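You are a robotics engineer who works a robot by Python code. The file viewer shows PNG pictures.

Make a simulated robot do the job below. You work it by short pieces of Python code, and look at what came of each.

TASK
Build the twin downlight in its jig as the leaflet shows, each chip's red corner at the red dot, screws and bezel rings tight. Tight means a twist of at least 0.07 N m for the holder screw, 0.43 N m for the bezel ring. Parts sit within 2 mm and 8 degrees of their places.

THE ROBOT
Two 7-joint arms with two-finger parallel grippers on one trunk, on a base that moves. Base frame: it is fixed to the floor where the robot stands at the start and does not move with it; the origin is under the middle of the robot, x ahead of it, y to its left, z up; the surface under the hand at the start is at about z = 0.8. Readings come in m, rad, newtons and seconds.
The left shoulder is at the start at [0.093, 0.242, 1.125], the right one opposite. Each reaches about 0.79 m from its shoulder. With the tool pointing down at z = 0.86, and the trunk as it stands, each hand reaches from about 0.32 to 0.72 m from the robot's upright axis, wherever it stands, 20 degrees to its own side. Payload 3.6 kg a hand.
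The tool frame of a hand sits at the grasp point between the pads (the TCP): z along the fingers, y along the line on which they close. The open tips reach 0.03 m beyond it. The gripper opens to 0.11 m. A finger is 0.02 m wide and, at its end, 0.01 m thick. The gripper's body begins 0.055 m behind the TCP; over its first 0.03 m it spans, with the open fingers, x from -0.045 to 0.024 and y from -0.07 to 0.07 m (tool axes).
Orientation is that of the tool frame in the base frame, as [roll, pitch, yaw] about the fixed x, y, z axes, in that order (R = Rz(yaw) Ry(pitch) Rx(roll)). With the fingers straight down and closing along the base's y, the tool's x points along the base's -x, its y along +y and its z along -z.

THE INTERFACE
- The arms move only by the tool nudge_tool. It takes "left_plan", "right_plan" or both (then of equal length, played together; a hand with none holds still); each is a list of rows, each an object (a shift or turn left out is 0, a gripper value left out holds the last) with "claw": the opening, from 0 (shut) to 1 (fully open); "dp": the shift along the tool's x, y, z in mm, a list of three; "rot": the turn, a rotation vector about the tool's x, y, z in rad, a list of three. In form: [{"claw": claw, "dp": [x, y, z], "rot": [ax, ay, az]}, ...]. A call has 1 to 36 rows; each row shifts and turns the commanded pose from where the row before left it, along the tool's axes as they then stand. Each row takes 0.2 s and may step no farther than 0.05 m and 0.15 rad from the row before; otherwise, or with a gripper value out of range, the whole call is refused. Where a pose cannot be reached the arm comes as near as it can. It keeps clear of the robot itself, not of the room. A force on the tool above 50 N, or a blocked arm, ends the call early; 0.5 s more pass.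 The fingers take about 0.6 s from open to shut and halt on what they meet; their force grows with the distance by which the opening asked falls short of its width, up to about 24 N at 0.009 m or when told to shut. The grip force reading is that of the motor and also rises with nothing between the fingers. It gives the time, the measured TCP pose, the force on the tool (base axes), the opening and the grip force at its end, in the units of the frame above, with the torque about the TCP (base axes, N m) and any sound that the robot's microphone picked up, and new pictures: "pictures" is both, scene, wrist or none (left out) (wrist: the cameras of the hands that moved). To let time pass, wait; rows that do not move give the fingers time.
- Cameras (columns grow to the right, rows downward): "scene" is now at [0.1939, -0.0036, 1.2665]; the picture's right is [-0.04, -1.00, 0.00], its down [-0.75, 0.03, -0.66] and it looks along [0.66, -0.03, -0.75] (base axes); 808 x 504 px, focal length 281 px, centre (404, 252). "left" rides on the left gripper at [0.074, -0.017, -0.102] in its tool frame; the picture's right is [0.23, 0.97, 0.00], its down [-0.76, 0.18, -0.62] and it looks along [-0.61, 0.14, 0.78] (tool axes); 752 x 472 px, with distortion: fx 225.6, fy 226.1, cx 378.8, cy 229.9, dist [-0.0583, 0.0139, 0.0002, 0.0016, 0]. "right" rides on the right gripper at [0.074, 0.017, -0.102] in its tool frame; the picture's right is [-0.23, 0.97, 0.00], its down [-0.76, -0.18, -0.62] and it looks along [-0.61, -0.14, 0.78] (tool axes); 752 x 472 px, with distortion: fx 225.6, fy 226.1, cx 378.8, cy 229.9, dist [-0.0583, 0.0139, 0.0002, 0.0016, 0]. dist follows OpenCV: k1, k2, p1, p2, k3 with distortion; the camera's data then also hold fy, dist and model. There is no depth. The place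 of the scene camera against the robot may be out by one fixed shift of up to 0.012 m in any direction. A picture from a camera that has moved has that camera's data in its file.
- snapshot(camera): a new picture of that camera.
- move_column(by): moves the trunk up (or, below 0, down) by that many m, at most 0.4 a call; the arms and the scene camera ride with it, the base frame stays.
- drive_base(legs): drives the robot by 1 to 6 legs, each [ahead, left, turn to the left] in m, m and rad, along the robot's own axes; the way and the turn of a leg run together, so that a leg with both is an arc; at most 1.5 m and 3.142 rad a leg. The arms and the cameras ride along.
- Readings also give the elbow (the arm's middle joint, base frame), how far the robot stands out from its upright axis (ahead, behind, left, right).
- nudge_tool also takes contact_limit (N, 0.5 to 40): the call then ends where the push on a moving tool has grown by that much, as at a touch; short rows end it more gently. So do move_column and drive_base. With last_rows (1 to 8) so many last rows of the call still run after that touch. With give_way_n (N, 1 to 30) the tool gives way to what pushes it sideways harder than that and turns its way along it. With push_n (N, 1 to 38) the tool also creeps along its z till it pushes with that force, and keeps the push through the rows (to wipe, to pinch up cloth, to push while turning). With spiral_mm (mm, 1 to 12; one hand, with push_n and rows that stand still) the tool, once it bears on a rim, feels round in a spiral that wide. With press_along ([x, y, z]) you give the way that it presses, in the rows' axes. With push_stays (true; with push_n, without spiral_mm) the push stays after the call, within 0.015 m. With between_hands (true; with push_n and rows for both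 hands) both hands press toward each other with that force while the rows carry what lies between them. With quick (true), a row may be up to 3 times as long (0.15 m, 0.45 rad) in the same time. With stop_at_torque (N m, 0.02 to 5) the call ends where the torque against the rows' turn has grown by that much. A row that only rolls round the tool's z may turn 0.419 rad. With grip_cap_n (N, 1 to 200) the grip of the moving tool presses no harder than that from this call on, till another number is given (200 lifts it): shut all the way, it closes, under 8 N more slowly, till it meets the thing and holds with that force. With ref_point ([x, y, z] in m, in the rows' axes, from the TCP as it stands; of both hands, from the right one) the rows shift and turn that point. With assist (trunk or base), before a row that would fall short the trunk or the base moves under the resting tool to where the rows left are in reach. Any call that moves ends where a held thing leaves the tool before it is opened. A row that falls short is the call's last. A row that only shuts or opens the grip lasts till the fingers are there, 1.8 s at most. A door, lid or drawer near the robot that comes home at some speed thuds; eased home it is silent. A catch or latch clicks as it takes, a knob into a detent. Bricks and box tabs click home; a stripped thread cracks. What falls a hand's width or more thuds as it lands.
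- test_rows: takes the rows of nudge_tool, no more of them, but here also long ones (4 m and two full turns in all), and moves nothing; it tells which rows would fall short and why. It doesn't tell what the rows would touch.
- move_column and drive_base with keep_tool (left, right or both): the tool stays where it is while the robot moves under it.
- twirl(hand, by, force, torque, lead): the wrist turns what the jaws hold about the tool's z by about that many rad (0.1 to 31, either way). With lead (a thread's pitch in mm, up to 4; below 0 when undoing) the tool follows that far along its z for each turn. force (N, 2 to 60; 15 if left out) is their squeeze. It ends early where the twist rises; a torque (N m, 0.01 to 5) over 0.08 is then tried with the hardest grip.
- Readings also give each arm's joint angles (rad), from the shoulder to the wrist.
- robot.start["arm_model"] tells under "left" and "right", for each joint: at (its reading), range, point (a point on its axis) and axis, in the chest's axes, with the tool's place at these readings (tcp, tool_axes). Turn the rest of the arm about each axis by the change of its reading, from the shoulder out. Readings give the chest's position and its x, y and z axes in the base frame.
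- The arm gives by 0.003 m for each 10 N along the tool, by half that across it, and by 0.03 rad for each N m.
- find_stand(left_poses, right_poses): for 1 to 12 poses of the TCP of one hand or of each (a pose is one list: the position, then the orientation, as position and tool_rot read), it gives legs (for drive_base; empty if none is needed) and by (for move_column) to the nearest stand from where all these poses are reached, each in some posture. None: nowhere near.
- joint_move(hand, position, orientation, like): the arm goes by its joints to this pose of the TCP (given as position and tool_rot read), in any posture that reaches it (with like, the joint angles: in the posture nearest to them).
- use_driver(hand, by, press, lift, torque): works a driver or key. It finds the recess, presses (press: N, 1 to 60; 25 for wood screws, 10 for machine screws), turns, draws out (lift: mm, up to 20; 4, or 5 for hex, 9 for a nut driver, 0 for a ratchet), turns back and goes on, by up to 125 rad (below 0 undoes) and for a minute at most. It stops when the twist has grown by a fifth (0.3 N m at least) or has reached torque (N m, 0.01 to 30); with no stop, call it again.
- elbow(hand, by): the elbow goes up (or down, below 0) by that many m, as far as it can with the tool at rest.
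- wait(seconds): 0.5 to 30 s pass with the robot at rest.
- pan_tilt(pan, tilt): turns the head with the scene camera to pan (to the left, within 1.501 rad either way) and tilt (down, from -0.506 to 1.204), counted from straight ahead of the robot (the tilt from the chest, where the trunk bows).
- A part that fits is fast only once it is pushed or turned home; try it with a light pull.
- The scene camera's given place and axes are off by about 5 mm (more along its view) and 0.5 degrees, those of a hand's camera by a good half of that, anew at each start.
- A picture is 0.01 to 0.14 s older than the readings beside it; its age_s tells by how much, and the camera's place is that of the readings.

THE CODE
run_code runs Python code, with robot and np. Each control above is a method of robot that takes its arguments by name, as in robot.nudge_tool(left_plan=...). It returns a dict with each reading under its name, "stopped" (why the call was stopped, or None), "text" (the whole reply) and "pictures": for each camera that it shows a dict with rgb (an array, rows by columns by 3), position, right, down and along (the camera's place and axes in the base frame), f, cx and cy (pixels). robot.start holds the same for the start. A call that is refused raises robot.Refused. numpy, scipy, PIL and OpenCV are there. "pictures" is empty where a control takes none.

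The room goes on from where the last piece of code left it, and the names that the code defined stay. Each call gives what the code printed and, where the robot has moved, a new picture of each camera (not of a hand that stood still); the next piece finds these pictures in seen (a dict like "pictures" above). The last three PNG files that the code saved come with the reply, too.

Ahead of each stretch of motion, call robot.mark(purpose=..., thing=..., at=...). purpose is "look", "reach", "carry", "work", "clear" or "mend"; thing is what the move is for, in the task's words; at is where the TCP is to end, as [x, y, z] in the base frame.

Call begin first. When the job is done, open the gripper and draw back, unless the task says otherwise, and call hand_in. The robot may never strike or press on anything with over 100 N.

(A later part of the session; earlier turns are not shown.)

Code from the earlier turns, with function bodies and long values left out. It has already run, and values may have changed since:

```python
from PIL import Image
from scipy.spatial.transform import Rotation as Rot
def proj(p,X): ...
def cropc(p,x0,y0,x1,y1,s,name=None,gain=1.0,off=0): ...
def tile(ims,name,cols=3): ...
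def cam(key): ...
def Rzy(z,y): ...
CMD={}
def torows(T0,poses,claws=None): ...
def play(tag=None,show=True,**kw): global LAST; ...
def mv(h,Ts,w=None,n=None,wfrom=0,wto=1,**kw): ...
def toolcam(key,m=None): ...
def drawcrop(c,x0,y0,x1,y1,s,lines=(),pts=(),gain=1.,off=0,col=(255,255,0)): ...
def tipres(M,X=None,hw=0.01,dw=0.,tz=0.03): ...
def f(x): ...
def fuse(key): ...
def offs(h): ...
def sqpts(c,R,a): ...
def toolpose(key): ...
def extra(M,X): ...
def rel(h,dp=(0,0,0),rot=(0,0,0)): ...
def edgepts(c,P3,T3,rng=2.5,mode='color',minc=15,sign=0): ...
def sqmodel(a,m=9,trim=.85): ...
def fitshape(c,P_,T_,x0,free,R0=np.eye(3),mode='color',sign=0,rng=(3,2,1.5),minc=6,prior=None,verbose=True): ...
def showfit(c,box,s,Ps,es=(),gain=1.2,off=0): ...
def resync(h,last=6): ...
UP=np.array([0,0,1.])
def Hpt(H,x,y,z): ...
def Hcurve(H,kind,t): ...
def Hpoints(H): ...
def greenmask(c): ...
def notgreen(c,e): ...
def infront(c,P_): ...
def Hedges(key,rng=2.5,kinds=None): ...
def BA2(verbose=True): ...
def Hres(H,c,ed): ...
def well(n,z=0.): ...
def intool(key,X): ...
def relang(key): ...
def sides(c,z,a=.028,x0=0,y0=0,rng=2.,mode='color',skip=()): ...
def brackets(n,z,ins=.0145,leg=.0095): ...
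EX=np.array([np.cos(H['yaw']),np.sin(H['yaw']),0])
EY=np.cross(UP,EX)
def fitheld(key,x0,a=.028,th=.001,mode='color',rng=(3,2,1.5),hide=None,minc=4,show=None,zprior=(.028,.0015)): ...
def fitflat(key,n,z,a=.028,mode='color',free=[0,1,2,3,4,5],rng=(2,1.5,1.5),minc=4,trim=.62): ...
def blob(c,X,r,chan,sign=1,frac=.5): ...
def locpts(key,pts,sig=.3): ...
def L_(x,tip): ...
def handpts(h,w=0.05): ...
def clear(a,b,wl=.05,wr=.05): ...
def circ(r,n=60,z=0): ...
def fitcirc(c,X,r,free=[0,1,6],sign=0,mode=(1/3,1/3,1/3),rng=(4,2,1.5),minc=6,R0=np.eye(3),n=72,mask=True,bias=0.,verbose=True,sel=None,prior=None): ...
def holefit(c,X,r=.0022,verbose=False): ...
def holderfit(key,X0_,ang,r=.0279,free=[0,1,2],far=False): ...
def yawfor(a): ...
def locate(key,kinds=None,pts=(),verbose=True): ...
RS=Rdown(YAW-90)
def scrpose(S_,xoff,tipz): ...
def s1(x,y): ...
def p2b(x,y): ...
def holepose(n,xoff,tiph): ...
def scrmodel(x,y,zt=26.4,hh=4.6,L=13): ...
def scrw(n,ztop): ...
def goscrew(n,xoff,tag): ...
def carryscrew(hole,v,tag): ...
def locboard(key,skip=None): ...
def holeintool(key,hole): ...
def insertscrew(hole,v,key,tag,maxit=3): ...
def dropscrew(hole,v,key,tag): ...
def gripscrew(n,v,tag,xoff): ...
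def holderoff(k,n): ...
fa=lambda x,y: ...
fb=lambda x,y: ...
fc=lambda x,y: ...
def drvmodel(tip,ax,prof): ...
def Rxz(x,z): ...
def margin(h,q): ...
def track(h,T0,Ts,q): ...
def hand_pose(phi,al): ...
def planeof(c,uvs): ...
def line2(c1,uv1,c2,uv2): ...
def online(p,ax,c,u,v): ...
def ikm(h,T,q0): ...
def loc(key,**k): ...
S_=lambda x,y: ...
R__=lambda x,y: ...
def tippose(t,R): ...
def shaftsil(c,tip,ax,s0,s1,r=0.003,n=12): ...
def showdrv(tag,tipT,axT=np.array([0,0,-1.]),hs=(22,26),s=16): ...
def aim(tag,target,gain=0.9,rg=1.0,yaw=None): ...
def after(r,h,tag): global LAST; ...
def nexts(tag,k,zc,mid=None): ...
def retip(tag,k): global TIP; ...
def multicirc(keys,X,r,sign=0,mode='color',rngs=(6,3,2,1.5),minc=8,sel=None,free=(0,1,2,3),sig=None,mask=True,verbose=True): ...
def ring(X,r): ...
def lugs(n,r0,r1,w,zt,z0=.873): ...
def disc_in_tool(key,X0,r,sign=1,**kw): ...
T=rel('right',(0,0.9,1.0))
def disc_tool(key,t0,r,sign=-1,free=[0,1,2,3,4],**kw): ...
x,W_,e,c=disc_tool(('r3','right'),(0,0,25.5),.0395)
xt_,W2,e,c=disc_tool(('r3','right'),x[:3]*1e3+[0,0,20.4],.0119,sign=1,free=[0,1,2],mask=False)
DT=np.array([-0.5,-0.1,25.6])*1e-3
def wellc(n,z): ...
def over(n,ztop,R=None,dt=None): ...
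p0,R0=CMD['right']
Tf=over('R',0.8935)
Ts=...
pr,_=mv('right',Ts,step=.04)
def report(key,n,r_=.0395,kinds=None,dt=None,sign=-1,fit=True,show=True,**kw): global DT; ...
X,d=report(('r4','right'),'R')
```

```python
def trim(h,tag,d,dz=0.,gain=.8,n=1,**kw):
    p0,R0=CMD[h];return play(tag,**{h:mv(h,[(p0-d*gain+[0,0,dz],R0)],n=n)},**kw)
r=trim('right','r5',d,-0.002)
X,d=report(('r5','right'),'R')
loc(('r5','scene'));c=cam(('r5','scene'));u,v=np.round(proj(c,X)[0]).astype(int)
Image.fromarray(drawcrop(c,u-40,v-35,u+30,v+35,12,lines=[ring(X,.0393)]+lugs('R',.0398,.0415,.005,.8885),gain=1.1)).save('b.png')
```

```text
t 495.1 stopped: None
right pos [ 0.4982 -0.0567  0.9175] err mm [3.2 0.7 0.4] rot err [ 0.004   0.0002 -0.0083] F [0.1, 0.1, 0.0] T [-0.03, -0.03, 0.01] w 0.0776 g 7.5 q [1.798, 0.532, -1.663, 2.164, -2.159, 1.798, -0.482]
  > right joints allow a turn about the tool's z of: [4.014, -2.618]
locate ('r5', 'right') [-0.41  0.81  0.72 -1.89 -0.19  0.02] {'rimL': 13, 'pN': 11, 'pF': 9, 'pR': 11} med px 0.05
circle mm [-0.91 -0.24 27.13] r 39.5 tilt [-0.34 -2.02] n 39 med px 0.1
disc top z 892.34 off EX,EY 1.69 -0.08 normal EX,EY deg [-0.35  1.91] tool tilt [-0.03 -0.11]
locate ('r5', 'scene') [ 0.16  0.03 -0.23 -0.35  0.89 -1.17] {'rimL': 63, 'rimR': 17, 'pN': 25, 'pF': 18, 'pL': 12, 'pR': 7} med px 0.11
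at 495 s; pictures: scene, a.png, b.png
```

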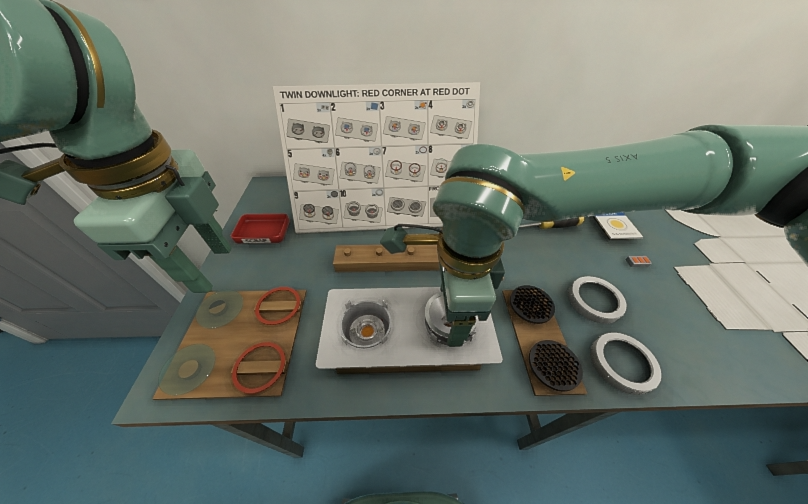

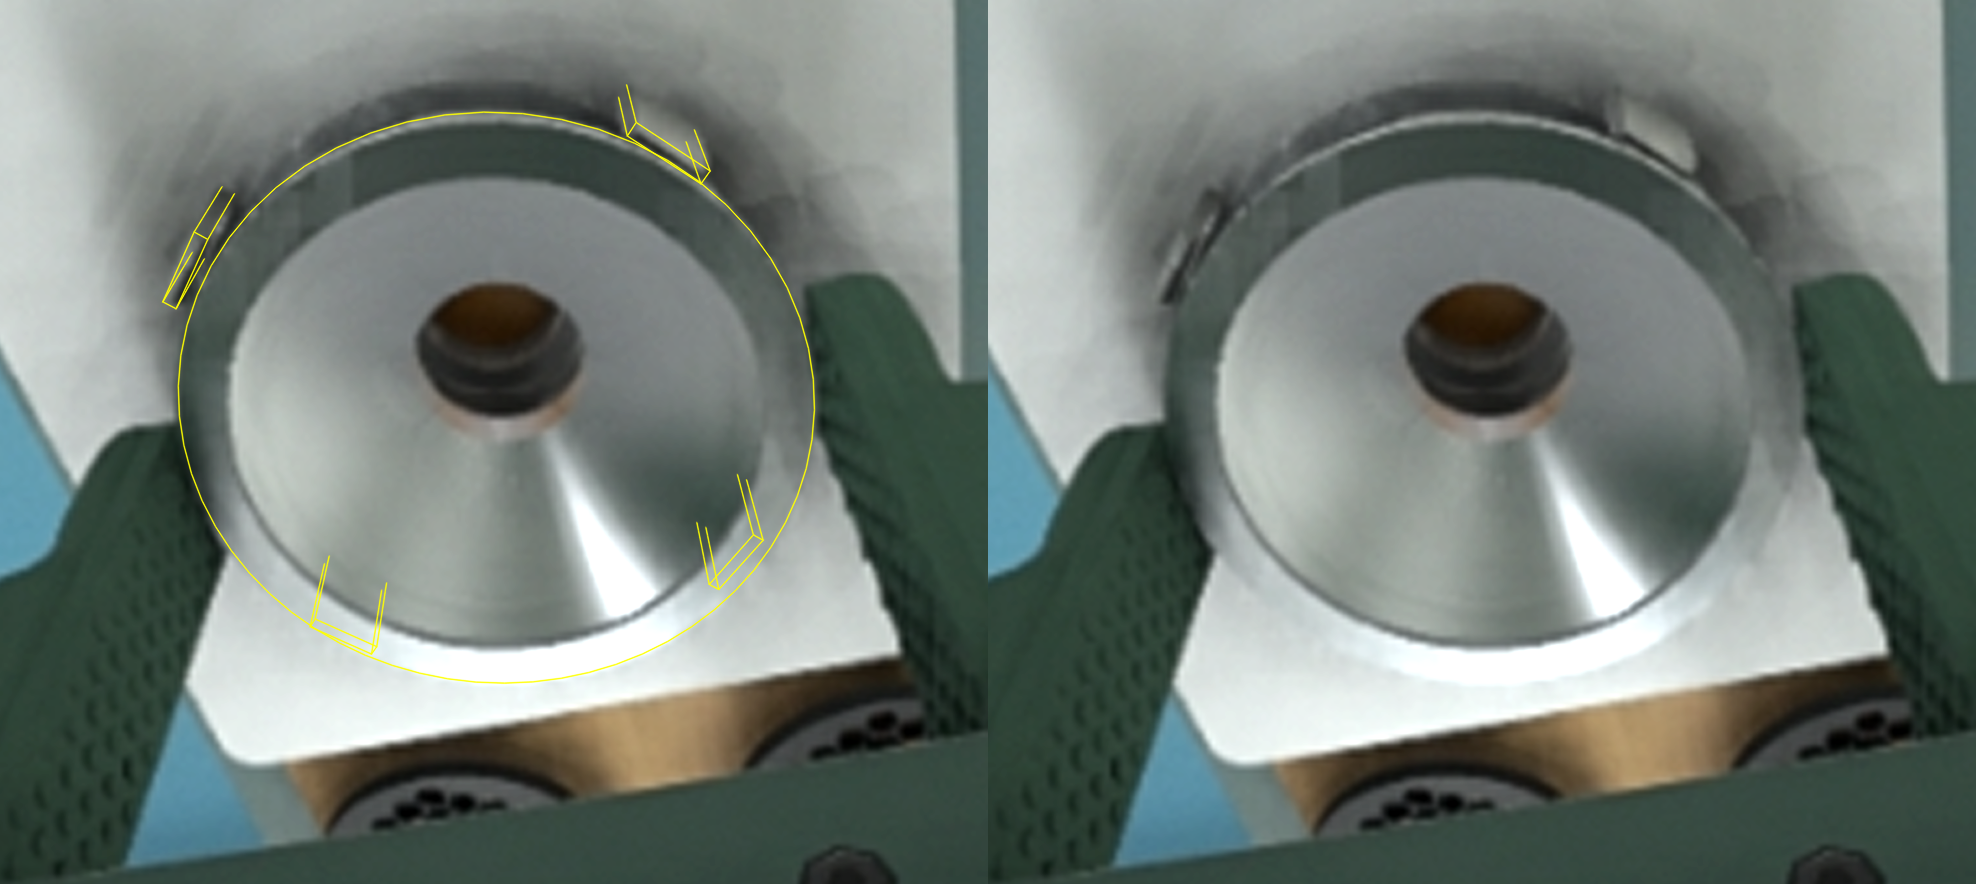

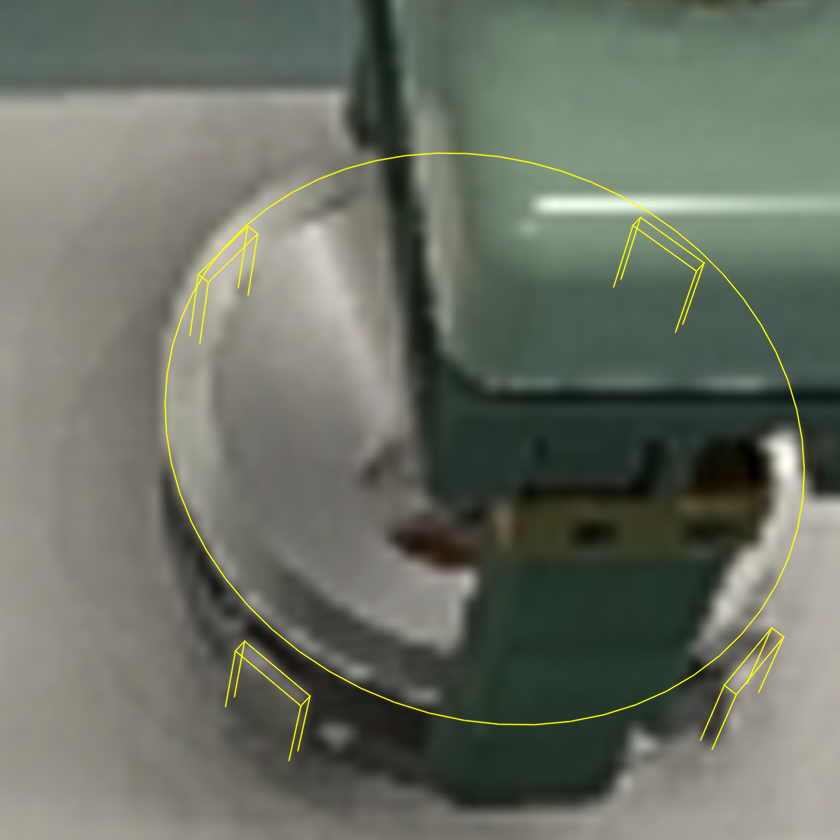

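```python
DT=np.array([-.5,-.1,25.6])*1e-3
X,d=report(('r5','right'),'R',fit=False,show=False)
r=trim('right','r6',d,-0.001,gain=.85)
X,d=report(('r6','right'),'R',fit=False)
```

```text
locate ('r5', 'right') [-0.41  0.82  0.72 -1.91 -0.2   0.02] {'rimL': 13, 'pN': 11, 'pF': 9, 'pR': 11} med px 0.05
disc top z 893.87 off EX,EY 1.83 0.33 normal EX,EY deg [-0.03 -0.11] tool tilt [-0.03 -0.11]
t 495.6 stopped: None
right pos [ 0.497  -0.057   0.9177] err mm [3.5 1.  1.6] rot err [ 0.004   0.0002 -0.0083] F [-0.3, 0.3, -0.4] T [-0.01, 0.02, -0.02] w 0.0776 g 7.4 q [1.794, 0.536, -1.665, 2.175, -2.164, 1.796, -0.473]
  > right joints allow a turn about the tool's z of: [4.014, -2.618]
locate ('r6', 'right') [-1.03  0.41  0.53 -1.45 -0.12 -0.82] {'rimL': 11, 'pN': 12, 'pF': 9, 'pR': 11} med px 0.05
disc top z 892.19 off EX,EY -0.65 -0.48 normal EX,EY deg [-0.04 -0.1 ] tool tilt [-0.04 -0.1 ]
at 496 s; pictures: scene, a.png
```

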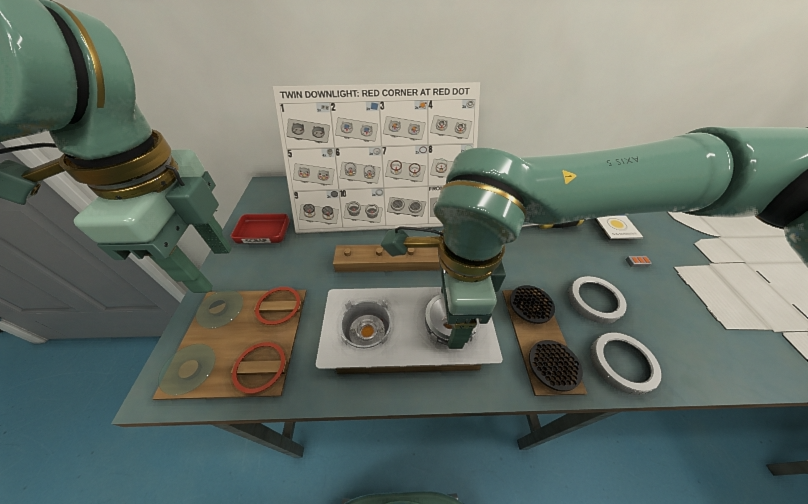

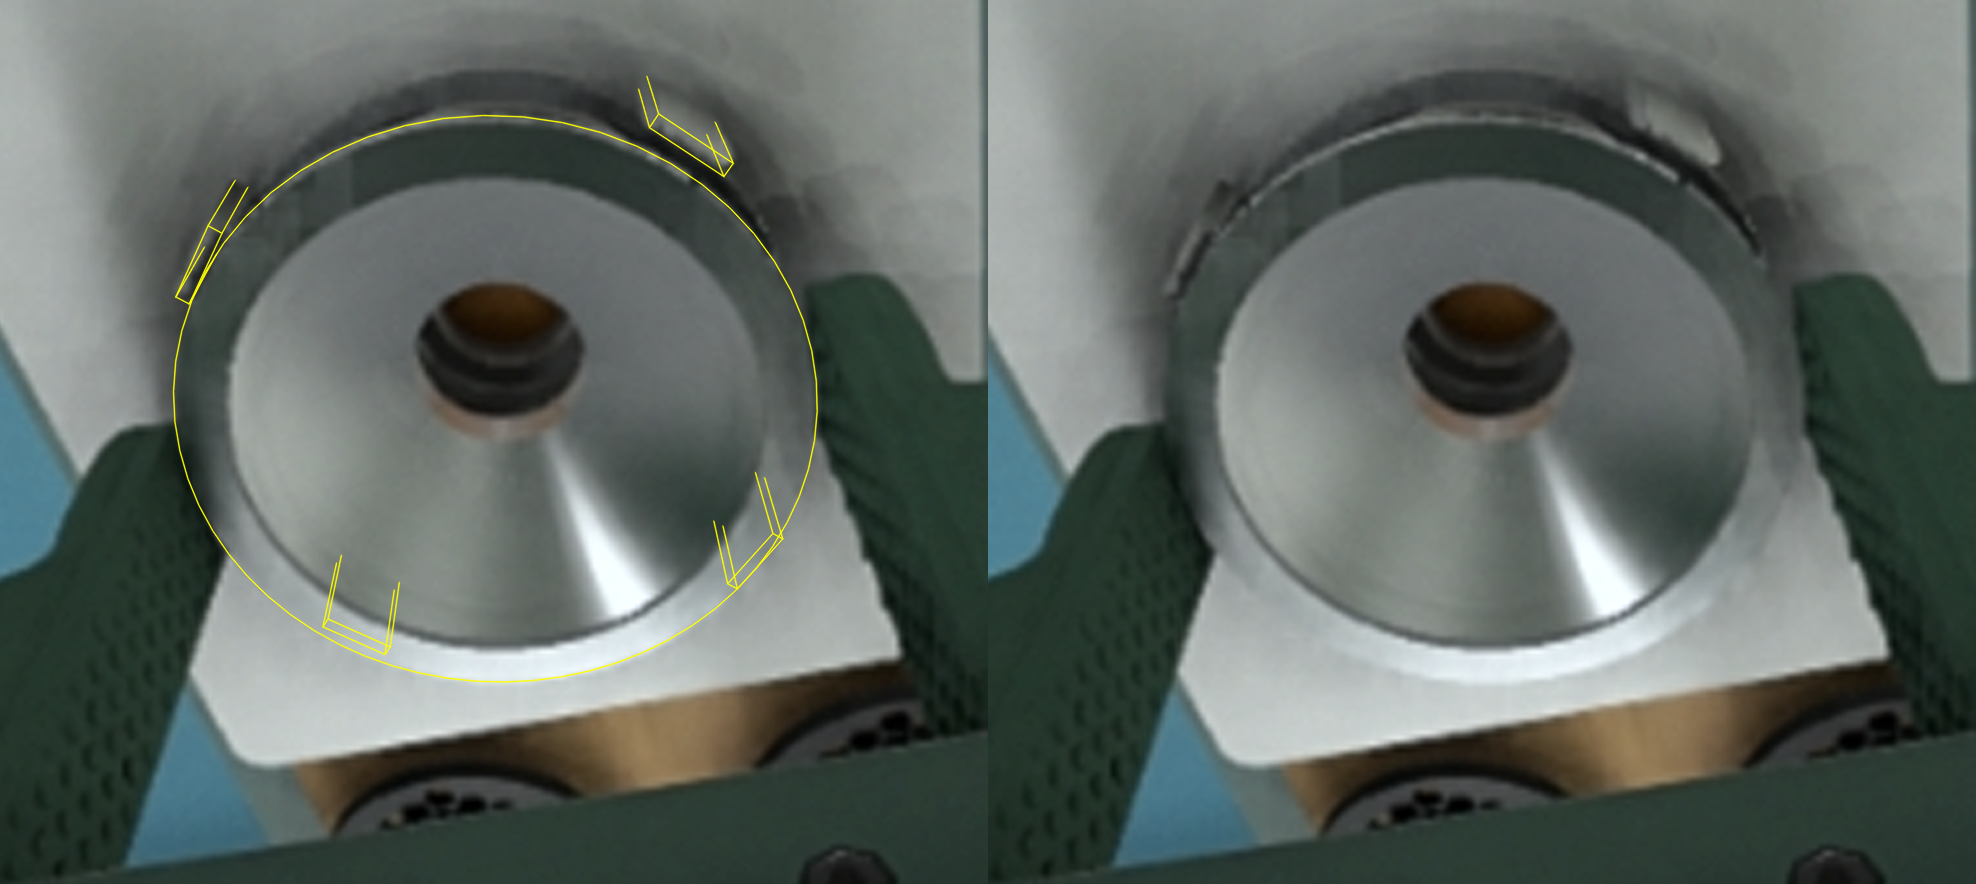

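```python
p0,R0=CMD['right']
q1=p0-d*1.0+[0,0,-0.002];q2=q1+[0,0,-0.0045]
r=play('r7',right=([(q1,R0),((q1+q2)/2,R0),(q2,R0)],None),contact_limit=2.5)
X,d=report(('r7','right'),'R',fit=False)
```

```text
t 496.6 stopped: None
right pos [ 0.4964 -0.0567  0.9102] err mm [2.3 0.7 0.6] rot err [ 0.0036  0.0023 -0.0083] F [-1.4, -0.2, -0.5] T [0.0, -0.02, -0.01] w 0.0776 g 7.2 q [1.784, 0.532, -1.676, 2.168, -2.175, 1.785, -0.473]
  > right joints allow a turn about the tool's z of: [4.014, -2.618]
locate ('r7', 'right') [-0.62 -0.77  1.24 -0.89 -0.35 -0.69] {'rimL': 11, 'pN': 8, 'pF': 9, 'pR': 11} med px 0.07
disc top z 886.13 off EX,EY -0.41 -0.84 normal EX,EY deg [ 0.03 -0.12] tool tilt [ 0.03 -0.12]
at 497 s; pictures: scene, right, a.png
```

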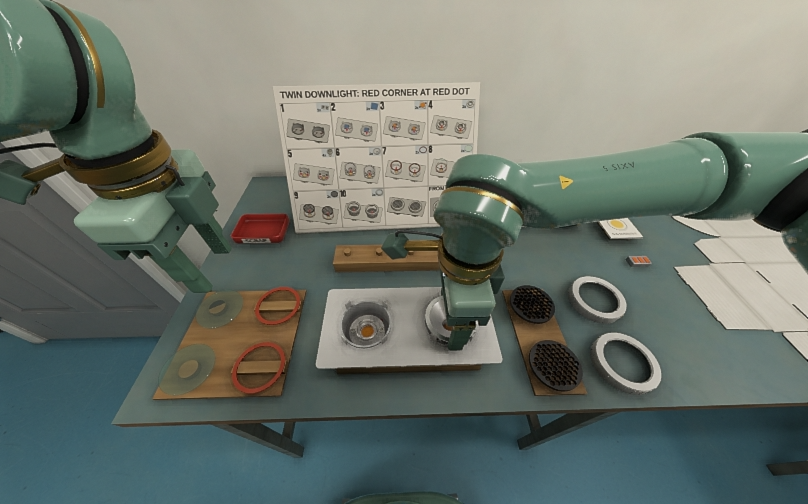

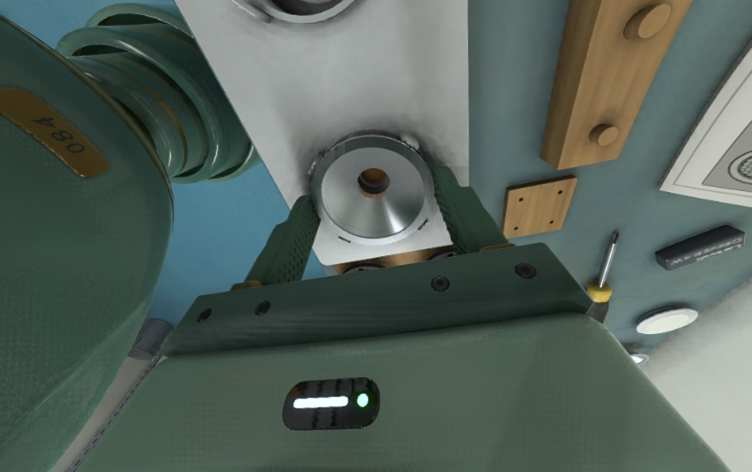

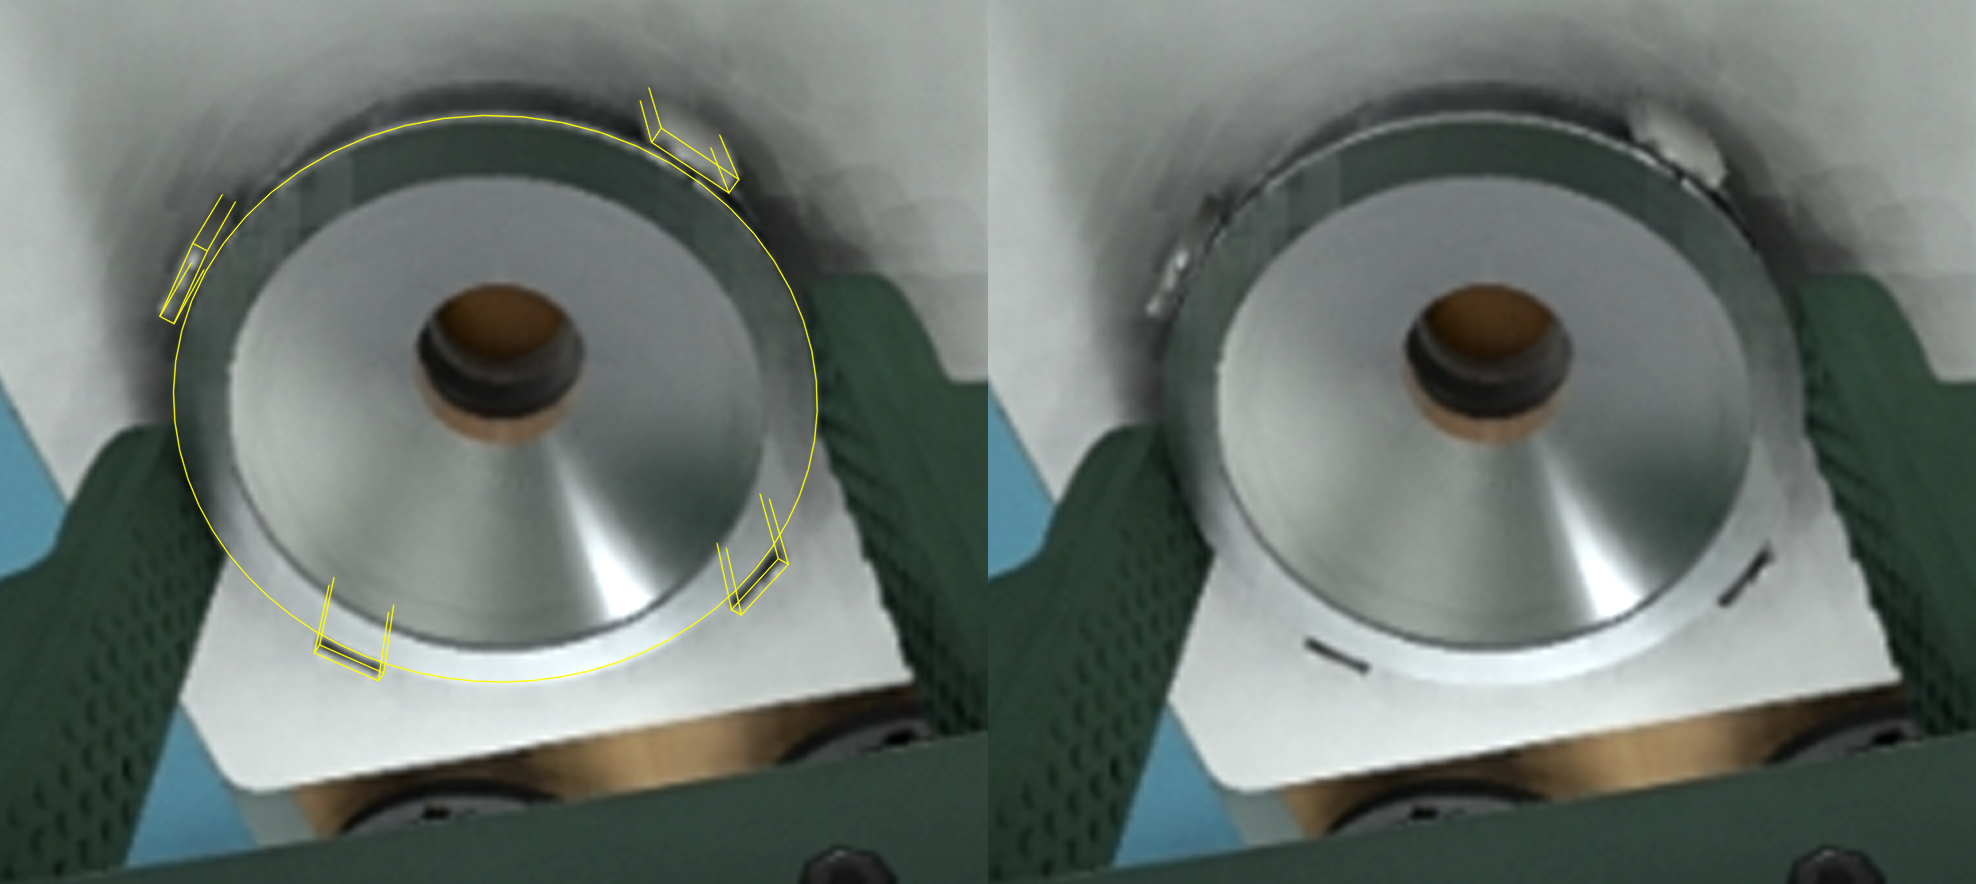

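```python
p0,R0=CMD['right']
q1=p0-d*0.8+[0,0,-0.003];q2=q1+[0,0,-0.0065]
r=play('r8',right=([(q1,R0),((q1*2+q2)/3,R0),((q1+2*q2)/3,R0),(q2,R0)],None),contact_limit=3)
X,d=report(('r8','right'),'R',fit=True,free=[0,1,2])
```

```text
t 497.8 stopped: stopped in row 3 (right hand): the force on the tool changed by as much as was asked; the commanded pose now lies on the row's line, as far along as the tool got
right pos [ 0.4965 -0.056   0.9069] err mm [2.2 0.7 6.8] rot err [ 0.0036  0.0023 -0.0083] F [0.7, -0.4, -0.6] T [0.02, 0.02, 0.02] w 0.0776 g 7.1 q [1.777, 0.529, -1.681, 2.166, -2.182, 1.78, -0.469]
  > right joints allow a turn about the tool's z of: [4.014, -2.618]
  > stopped in row 3 (right hand): the force on the tool changed by as much as was asked; the commanded pose now lies on the row's line, as far along as the tool got
!! CMD resynced
locate ('r8', 'right') [-0.23 -0.47 -0.49 -3.24 -0.18  2.1 ] {'rimL': 10, 'pN': 8, 'pF': 9, 'pR': 11} med px 0.08
circle mm [-3.03 -1.65 31.67] r 39.5 tilt [0. 0.] n 43 med px 0.39
disc top z 875.43 off EX,EY -1.53 -2.56 normal EX,EY deg [ 0.07 -0.05] tool tilt [ 0.07 -0.05]
at 498 s; pictures: scene, right, a.png
```

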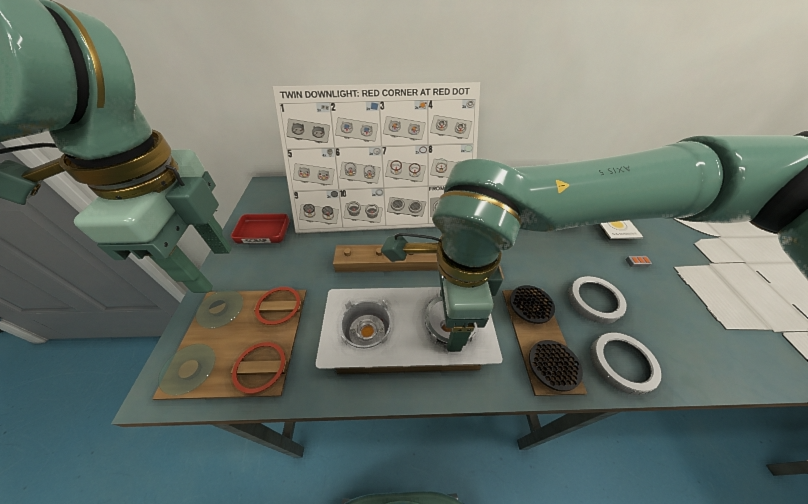

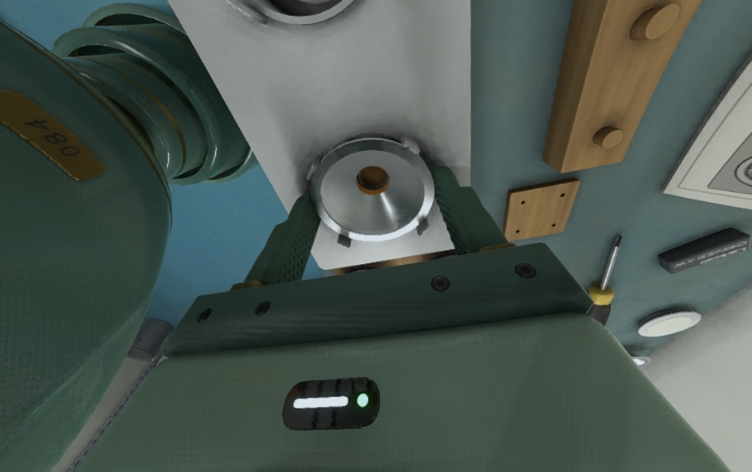

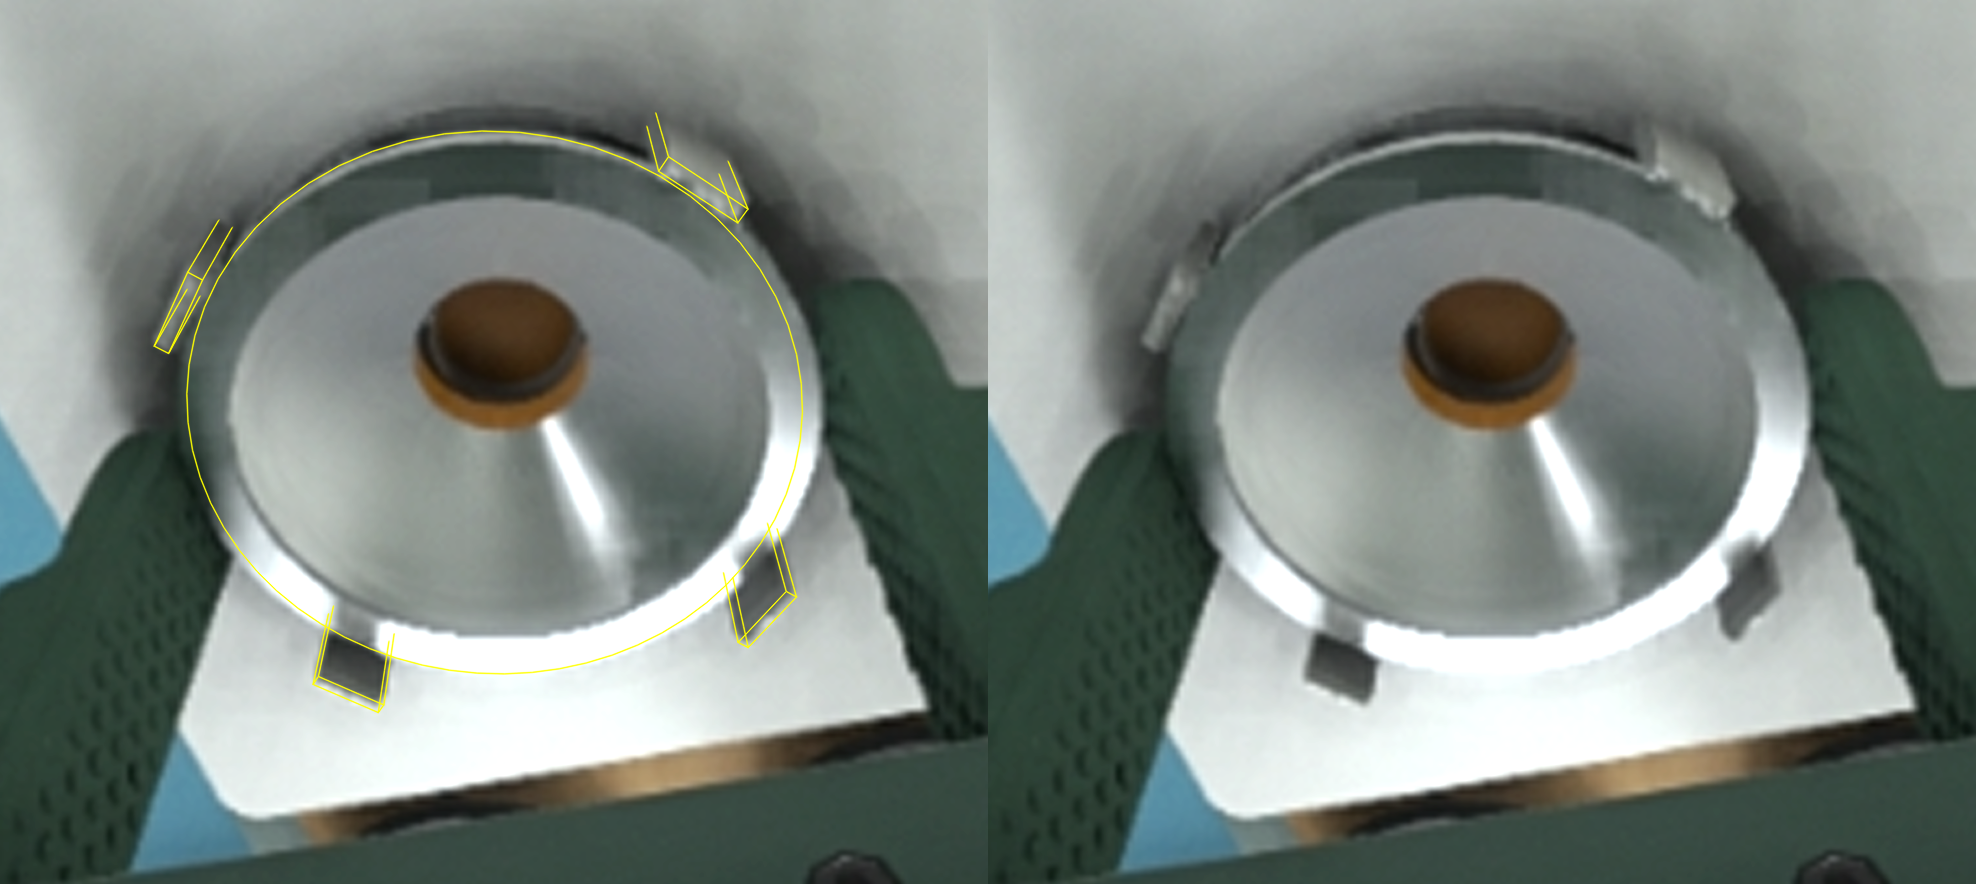

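```python
def reflfit(key,x0,verbose=True,r_in=.0331):
    """reflector in base frame: inner rim + throat + outer rim"""
    c=cam(key);Ps=[circ(r_in,72),circ(.0119,36,z=-.0204),circ(.0395,72)]
    P_=np.concatenate([p for p,_ in Ps]);T_=np.concatenate([t for _,t in Ps])
    x,W_,e=fitshape(c,P_,T_,x0,[0,1,2,3,4],rng=(4,2.5,1.5,1.2),minc=5,verbose=verbose)
    return x,[W_[:72],W_[72:108],W_[108:]]
for k in('r6','r7','r8'):
    key=(k,'right');p,R=toolpose(key);x0=np.r_[p+R@np.array([-.5,-.1,25.6])*1e-3,(.06 if k=='r8' else 0),0,0]
    x,Ws=reflfit(key,x0);d=x[:3]-wellc('R',0);nz=Rot.from_rotvec(x[3:6]).as_matrix()[:,2]
    print(k,'off',np.round([d@EX*1e3,d@EY*1e3,d[2]*1e3],2),'normal',np.round(np.degrees([nz@EX,nz@EY]),2),'in tool',intool(key,x[:3]),'tcp z',p[2])
c=cam(key);u,v=np.round(proj(c,x[:3])[0]).astype(int)
Image.fromarray(drawcrop(c,u-95,v-85,u+95,v+85,7,lines=Ws+[ring(wellc('R',.8771),.039),ring(wellc('R',.873),.039)],gain=1.2)).save('a.png')
```

```text
fit mm [496.3  -56.97 892.89] deg [ 0.55 -0.27  0.  ] scale 0.0 n 147 / 180 med px 0.2
r6 off [ -0.58  -0.26 892.89] normal [-0.37 -0.49] in tool [-0.277  -0.0261 24.9032] tcp z 0.9177949393685074
fit mm [496.59 -57.32 886.63] deg [-0.32 -0.55  0.  ] scale 0.0 n 158 / 180 med px 0.23
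r7 off [ -0.36  -0.66 886.63] normal [-0.48  0.42] in tool [-0.3174 -0.0528 25.0991] tcp z 0.9117315666389734
fit mm [496.87 -56.78 881.84] deg [5.83 0.91 0.  ] scale 0.0 n 167 / 180 med px 0.21
r8 off [  0.02  -0.19 881.84] normal [-0.24 -5.89] in tool [-0.6443 -0.1147 25.263 ] tcp z 0.9071024992097113
at 498 s; pictures: a.png
```

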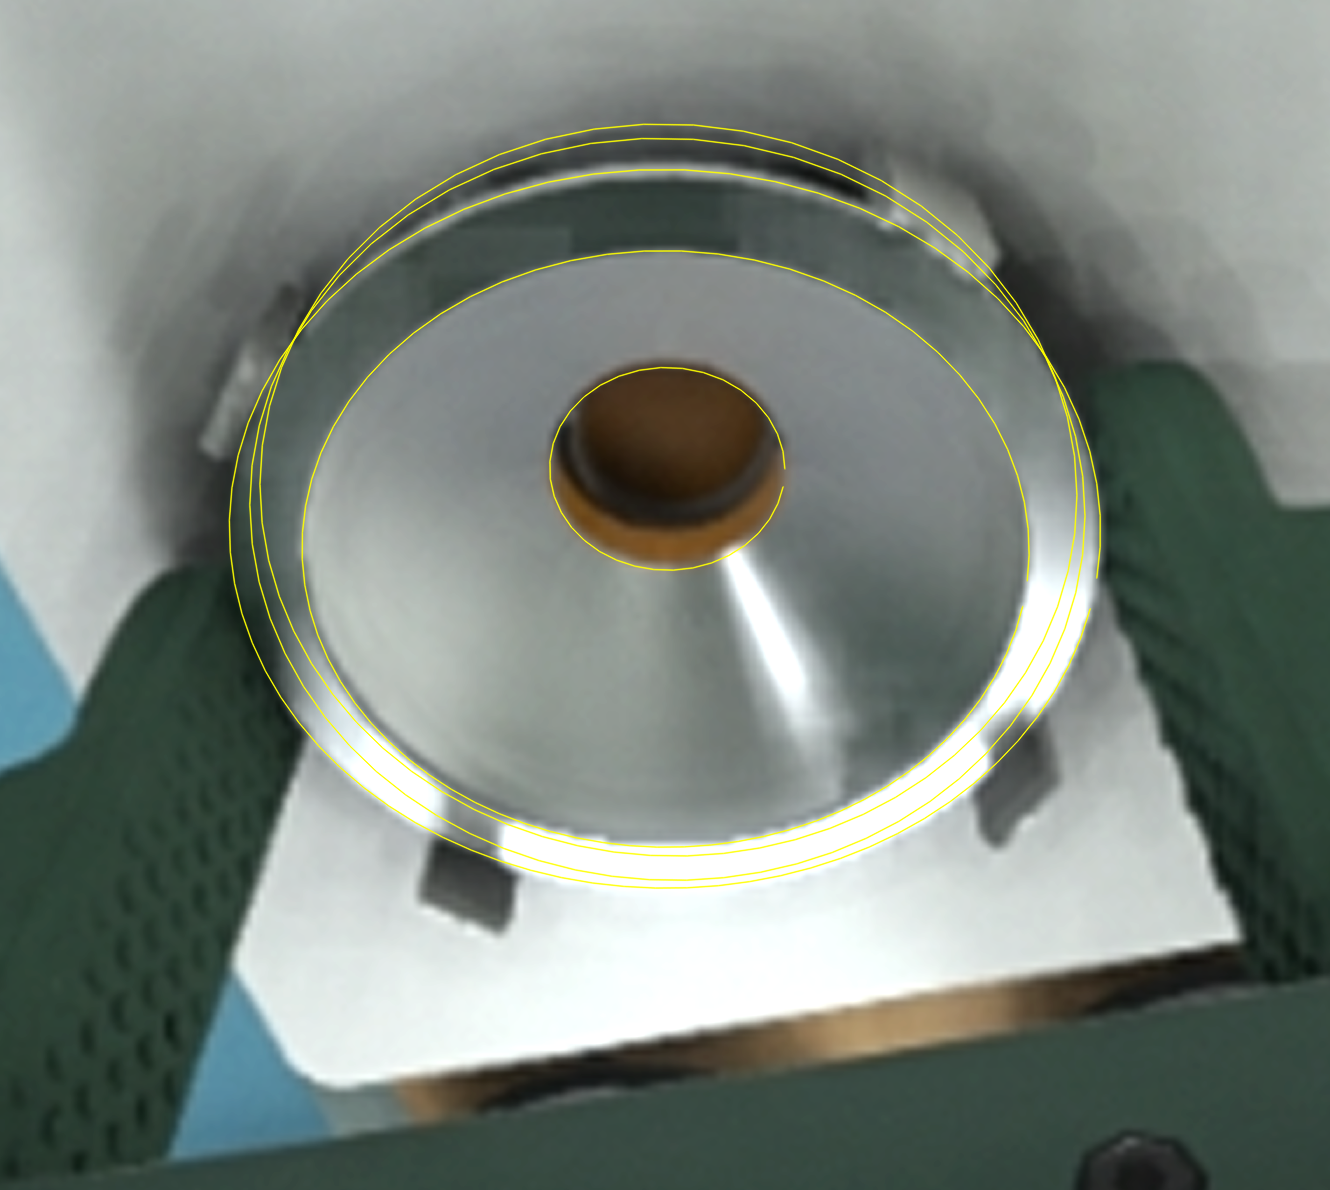

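```python
p0,R0=CMD['right']
robot.mark(purpose='clear',thing='reflector 1',at=[float(x) for x in p0+[0,0,.03]])
r=play('r9',right=([(p0,R0)],[0.088]))
key=('r9','right');locate(key,kinds=['rimL','pN','pF','pL','pR'])
def seatrefl(key,n,z=.8785):
    x,Ws=reflfit(key,np.r_[wellc(n,z),0,0,0]);d=x[:3]-wellc(n,0);nz=Rot.from_rotvec(x[3:6]).as_matrix()[:,2]
    print(key,'off',np.round([d@EX*1e3,d@EY*1e3,d[2]*1e3],2),'normal',np.round(np.degrees([nz@EX,nz@EY]),2))
    c=cam(key);u,v=np.round(proj(c,x[:3])[0]).astype(int)
    tile([drawcrop(c,u-95,v-85,u+95,v+85,5.2,lines=Ws,gain=1.2),cropc(c,u-95,v-85,u+95,v+85,5.2,gain=1.2)],'a.png',2);return x
x=seatrefl(key,'R')
```

```text
t 498.6 stopped: None
right pos [ 0.4963 -0.0559  0.9065] err mm [-0.2  0.1 -0.4] rot err [ 0.0036  0.0023 -0.0083] F [-0.5, 0.3, 1.0] T [-0.02, -0.01, -0.02] w 0.0875 g 0.1 q [1.775, 0.529, -1.681, 2.166, -2.183, 1.778, -0.468]
  > right joints allow a turn about the tool's z of: [4.014, -2.618]
locate ('r9', 'right') [ 0.22 -0.68 -0.64 -2.03 -0.28  1.35] {'rimL': 10, 'pN': 8, 'pF': 9, 'pR': 12} med px 0.09
fit mm [496.76 -57.04 881.31] deg [5.61 1.54 0.  ] scale 0.0 n 172 / 180 med px 0.21
('r9', 'right') off [ -0.14  -0.42 881.31] normal [ 0.42 -5.79]
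at 499 s; pictures: scene, right, a.png
```

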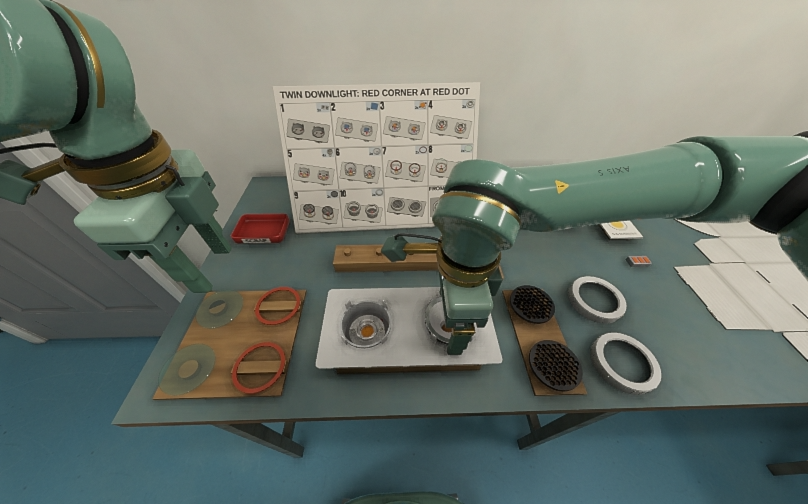

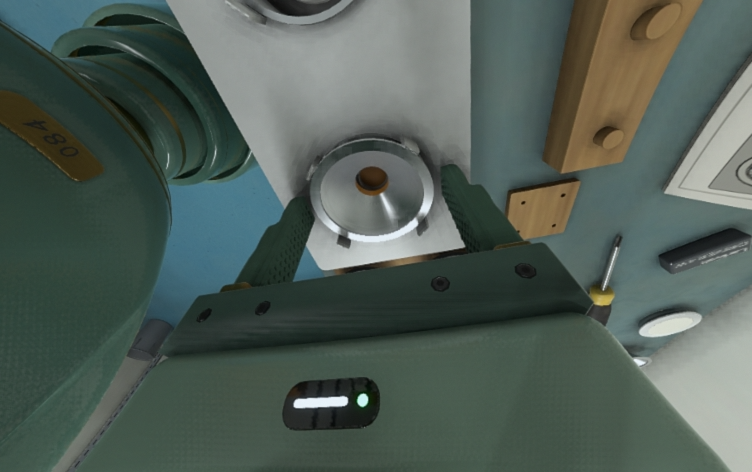

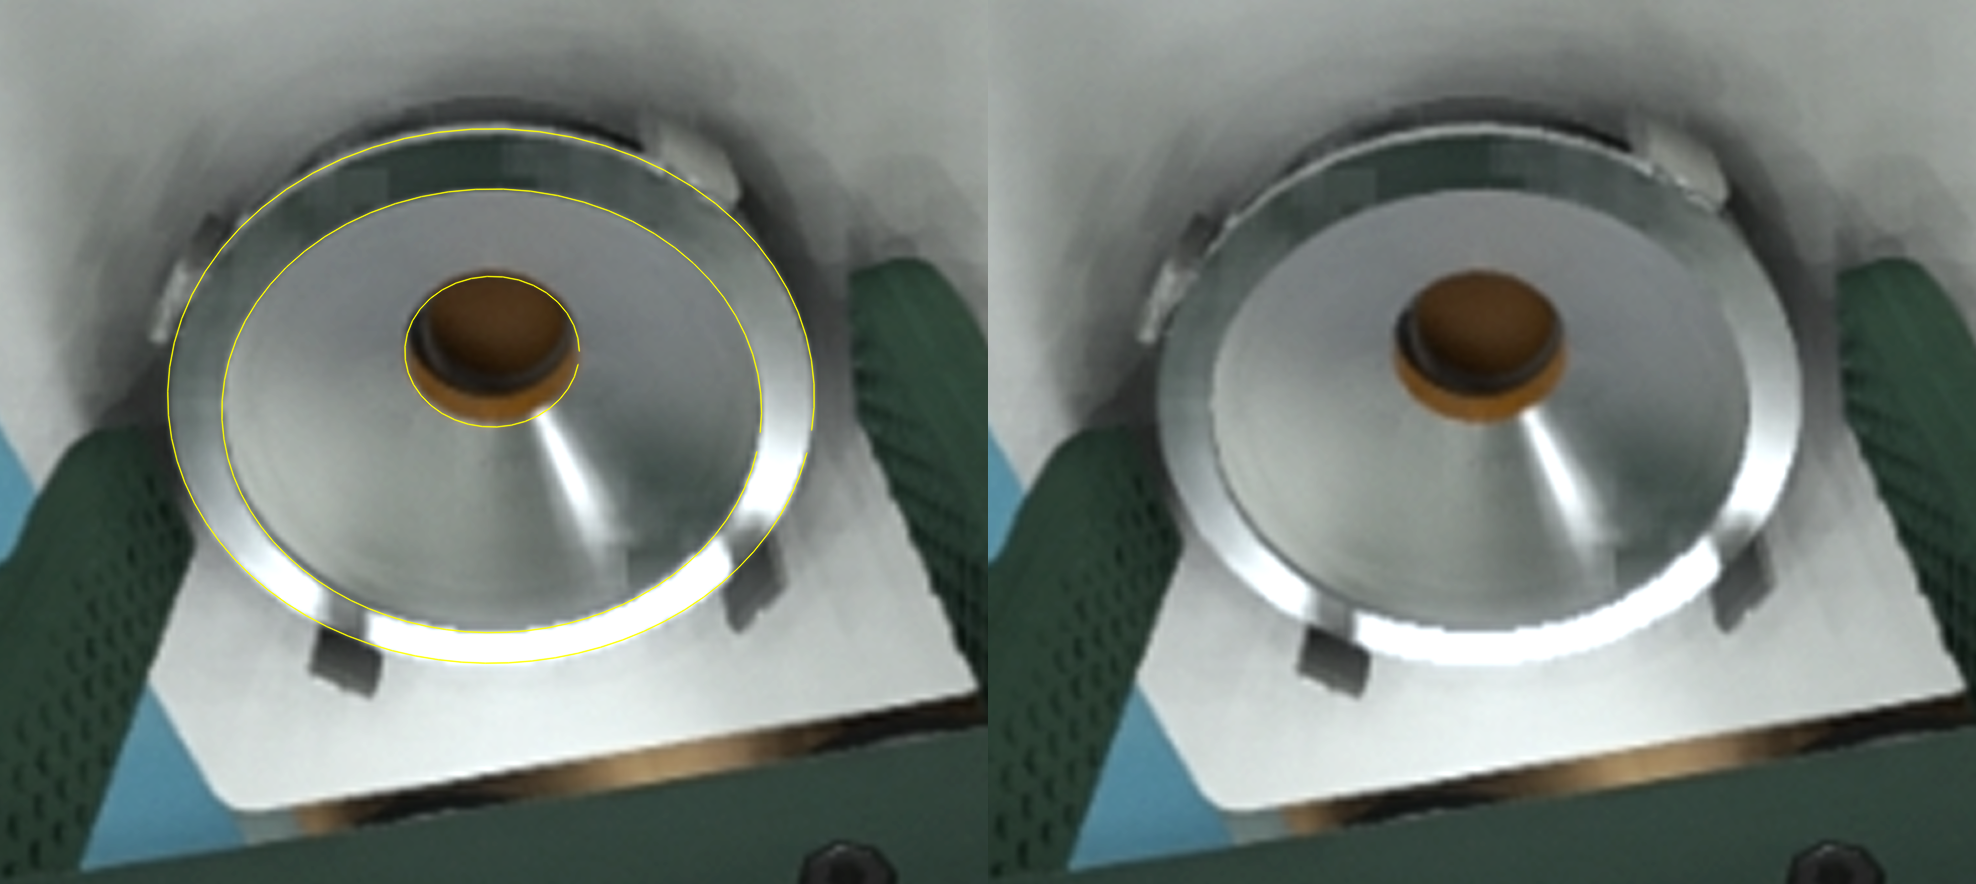

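```python
p0,R0=CMD['right'];pT,RT=toolpose(('r9','right'));off=p0-pT;print(off)
Pp=wellc('R',.9225)+0.043*EY+off
robot.mark(purpose='mend',thing='reflector 1',at=[float(x) for x in Pp-[0,0,.015]])
Ts=[(p0+[0,0,.013],R0),(p0+[0,0,.02]+.012*EY,R0),(Pp+[0,0,.003]-.004*EY,R0),(Pp-[0,0,.003],R0)]
poses,_=mv('right',Ts,n=6);cl=[None,.066,.044,.022,.006,None]
print(np.round([np.r_[(p-wellc('R',0))@EX,(p-wellc('R',0))@EY,p[2]-.03] for p,R in poses],4))
r=play('s10',right=(poses,cl))
key=('s10','right');p,R=locate(key,kinds=['rimL','pN','pF','pL','pR']);print((p-wellc('R',0))@np.c_[EX,EY,UP])
```

```text
[-0.0006  0.0001  0.0004]
[[-0.0002  0.0007  0.8855]
 [-0.0002  0.0045  0.8943]
 [-0.0002  0.0169  0.8969]
 [-0.0004  0.0298  0.8966]
 [-0.0006  0.0401  0.8955]
 [-0.0006  0.0432  0.8899]]
t 500.2 stopped: None
right pos [ 0.4879 -0.0138  0.9195] err mm [ 0.   0.5 -0.4] rot err [-0.0005 -0.0027 -0.0093] F [0.9, 0.1, -0.2] T [-0.01, -0.01, 0.03] w 0.0666 g 0.1 q [1.796, 0.382, -1.653, 2.084, -2.159, 1.81, -0.421]
  > right joints allow a turn about the tool's z of: [3.84, -2.618]
locate ('s10', 'right') [-1.34 -1.4   0.42 -0.5  -0.45  2.94] {'rimL': 37, 'pN': 15, 'pF': 12} med px 0.07
[-0.001   0.0427  0.9201]
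at 500 s; pictures: scene, right
```

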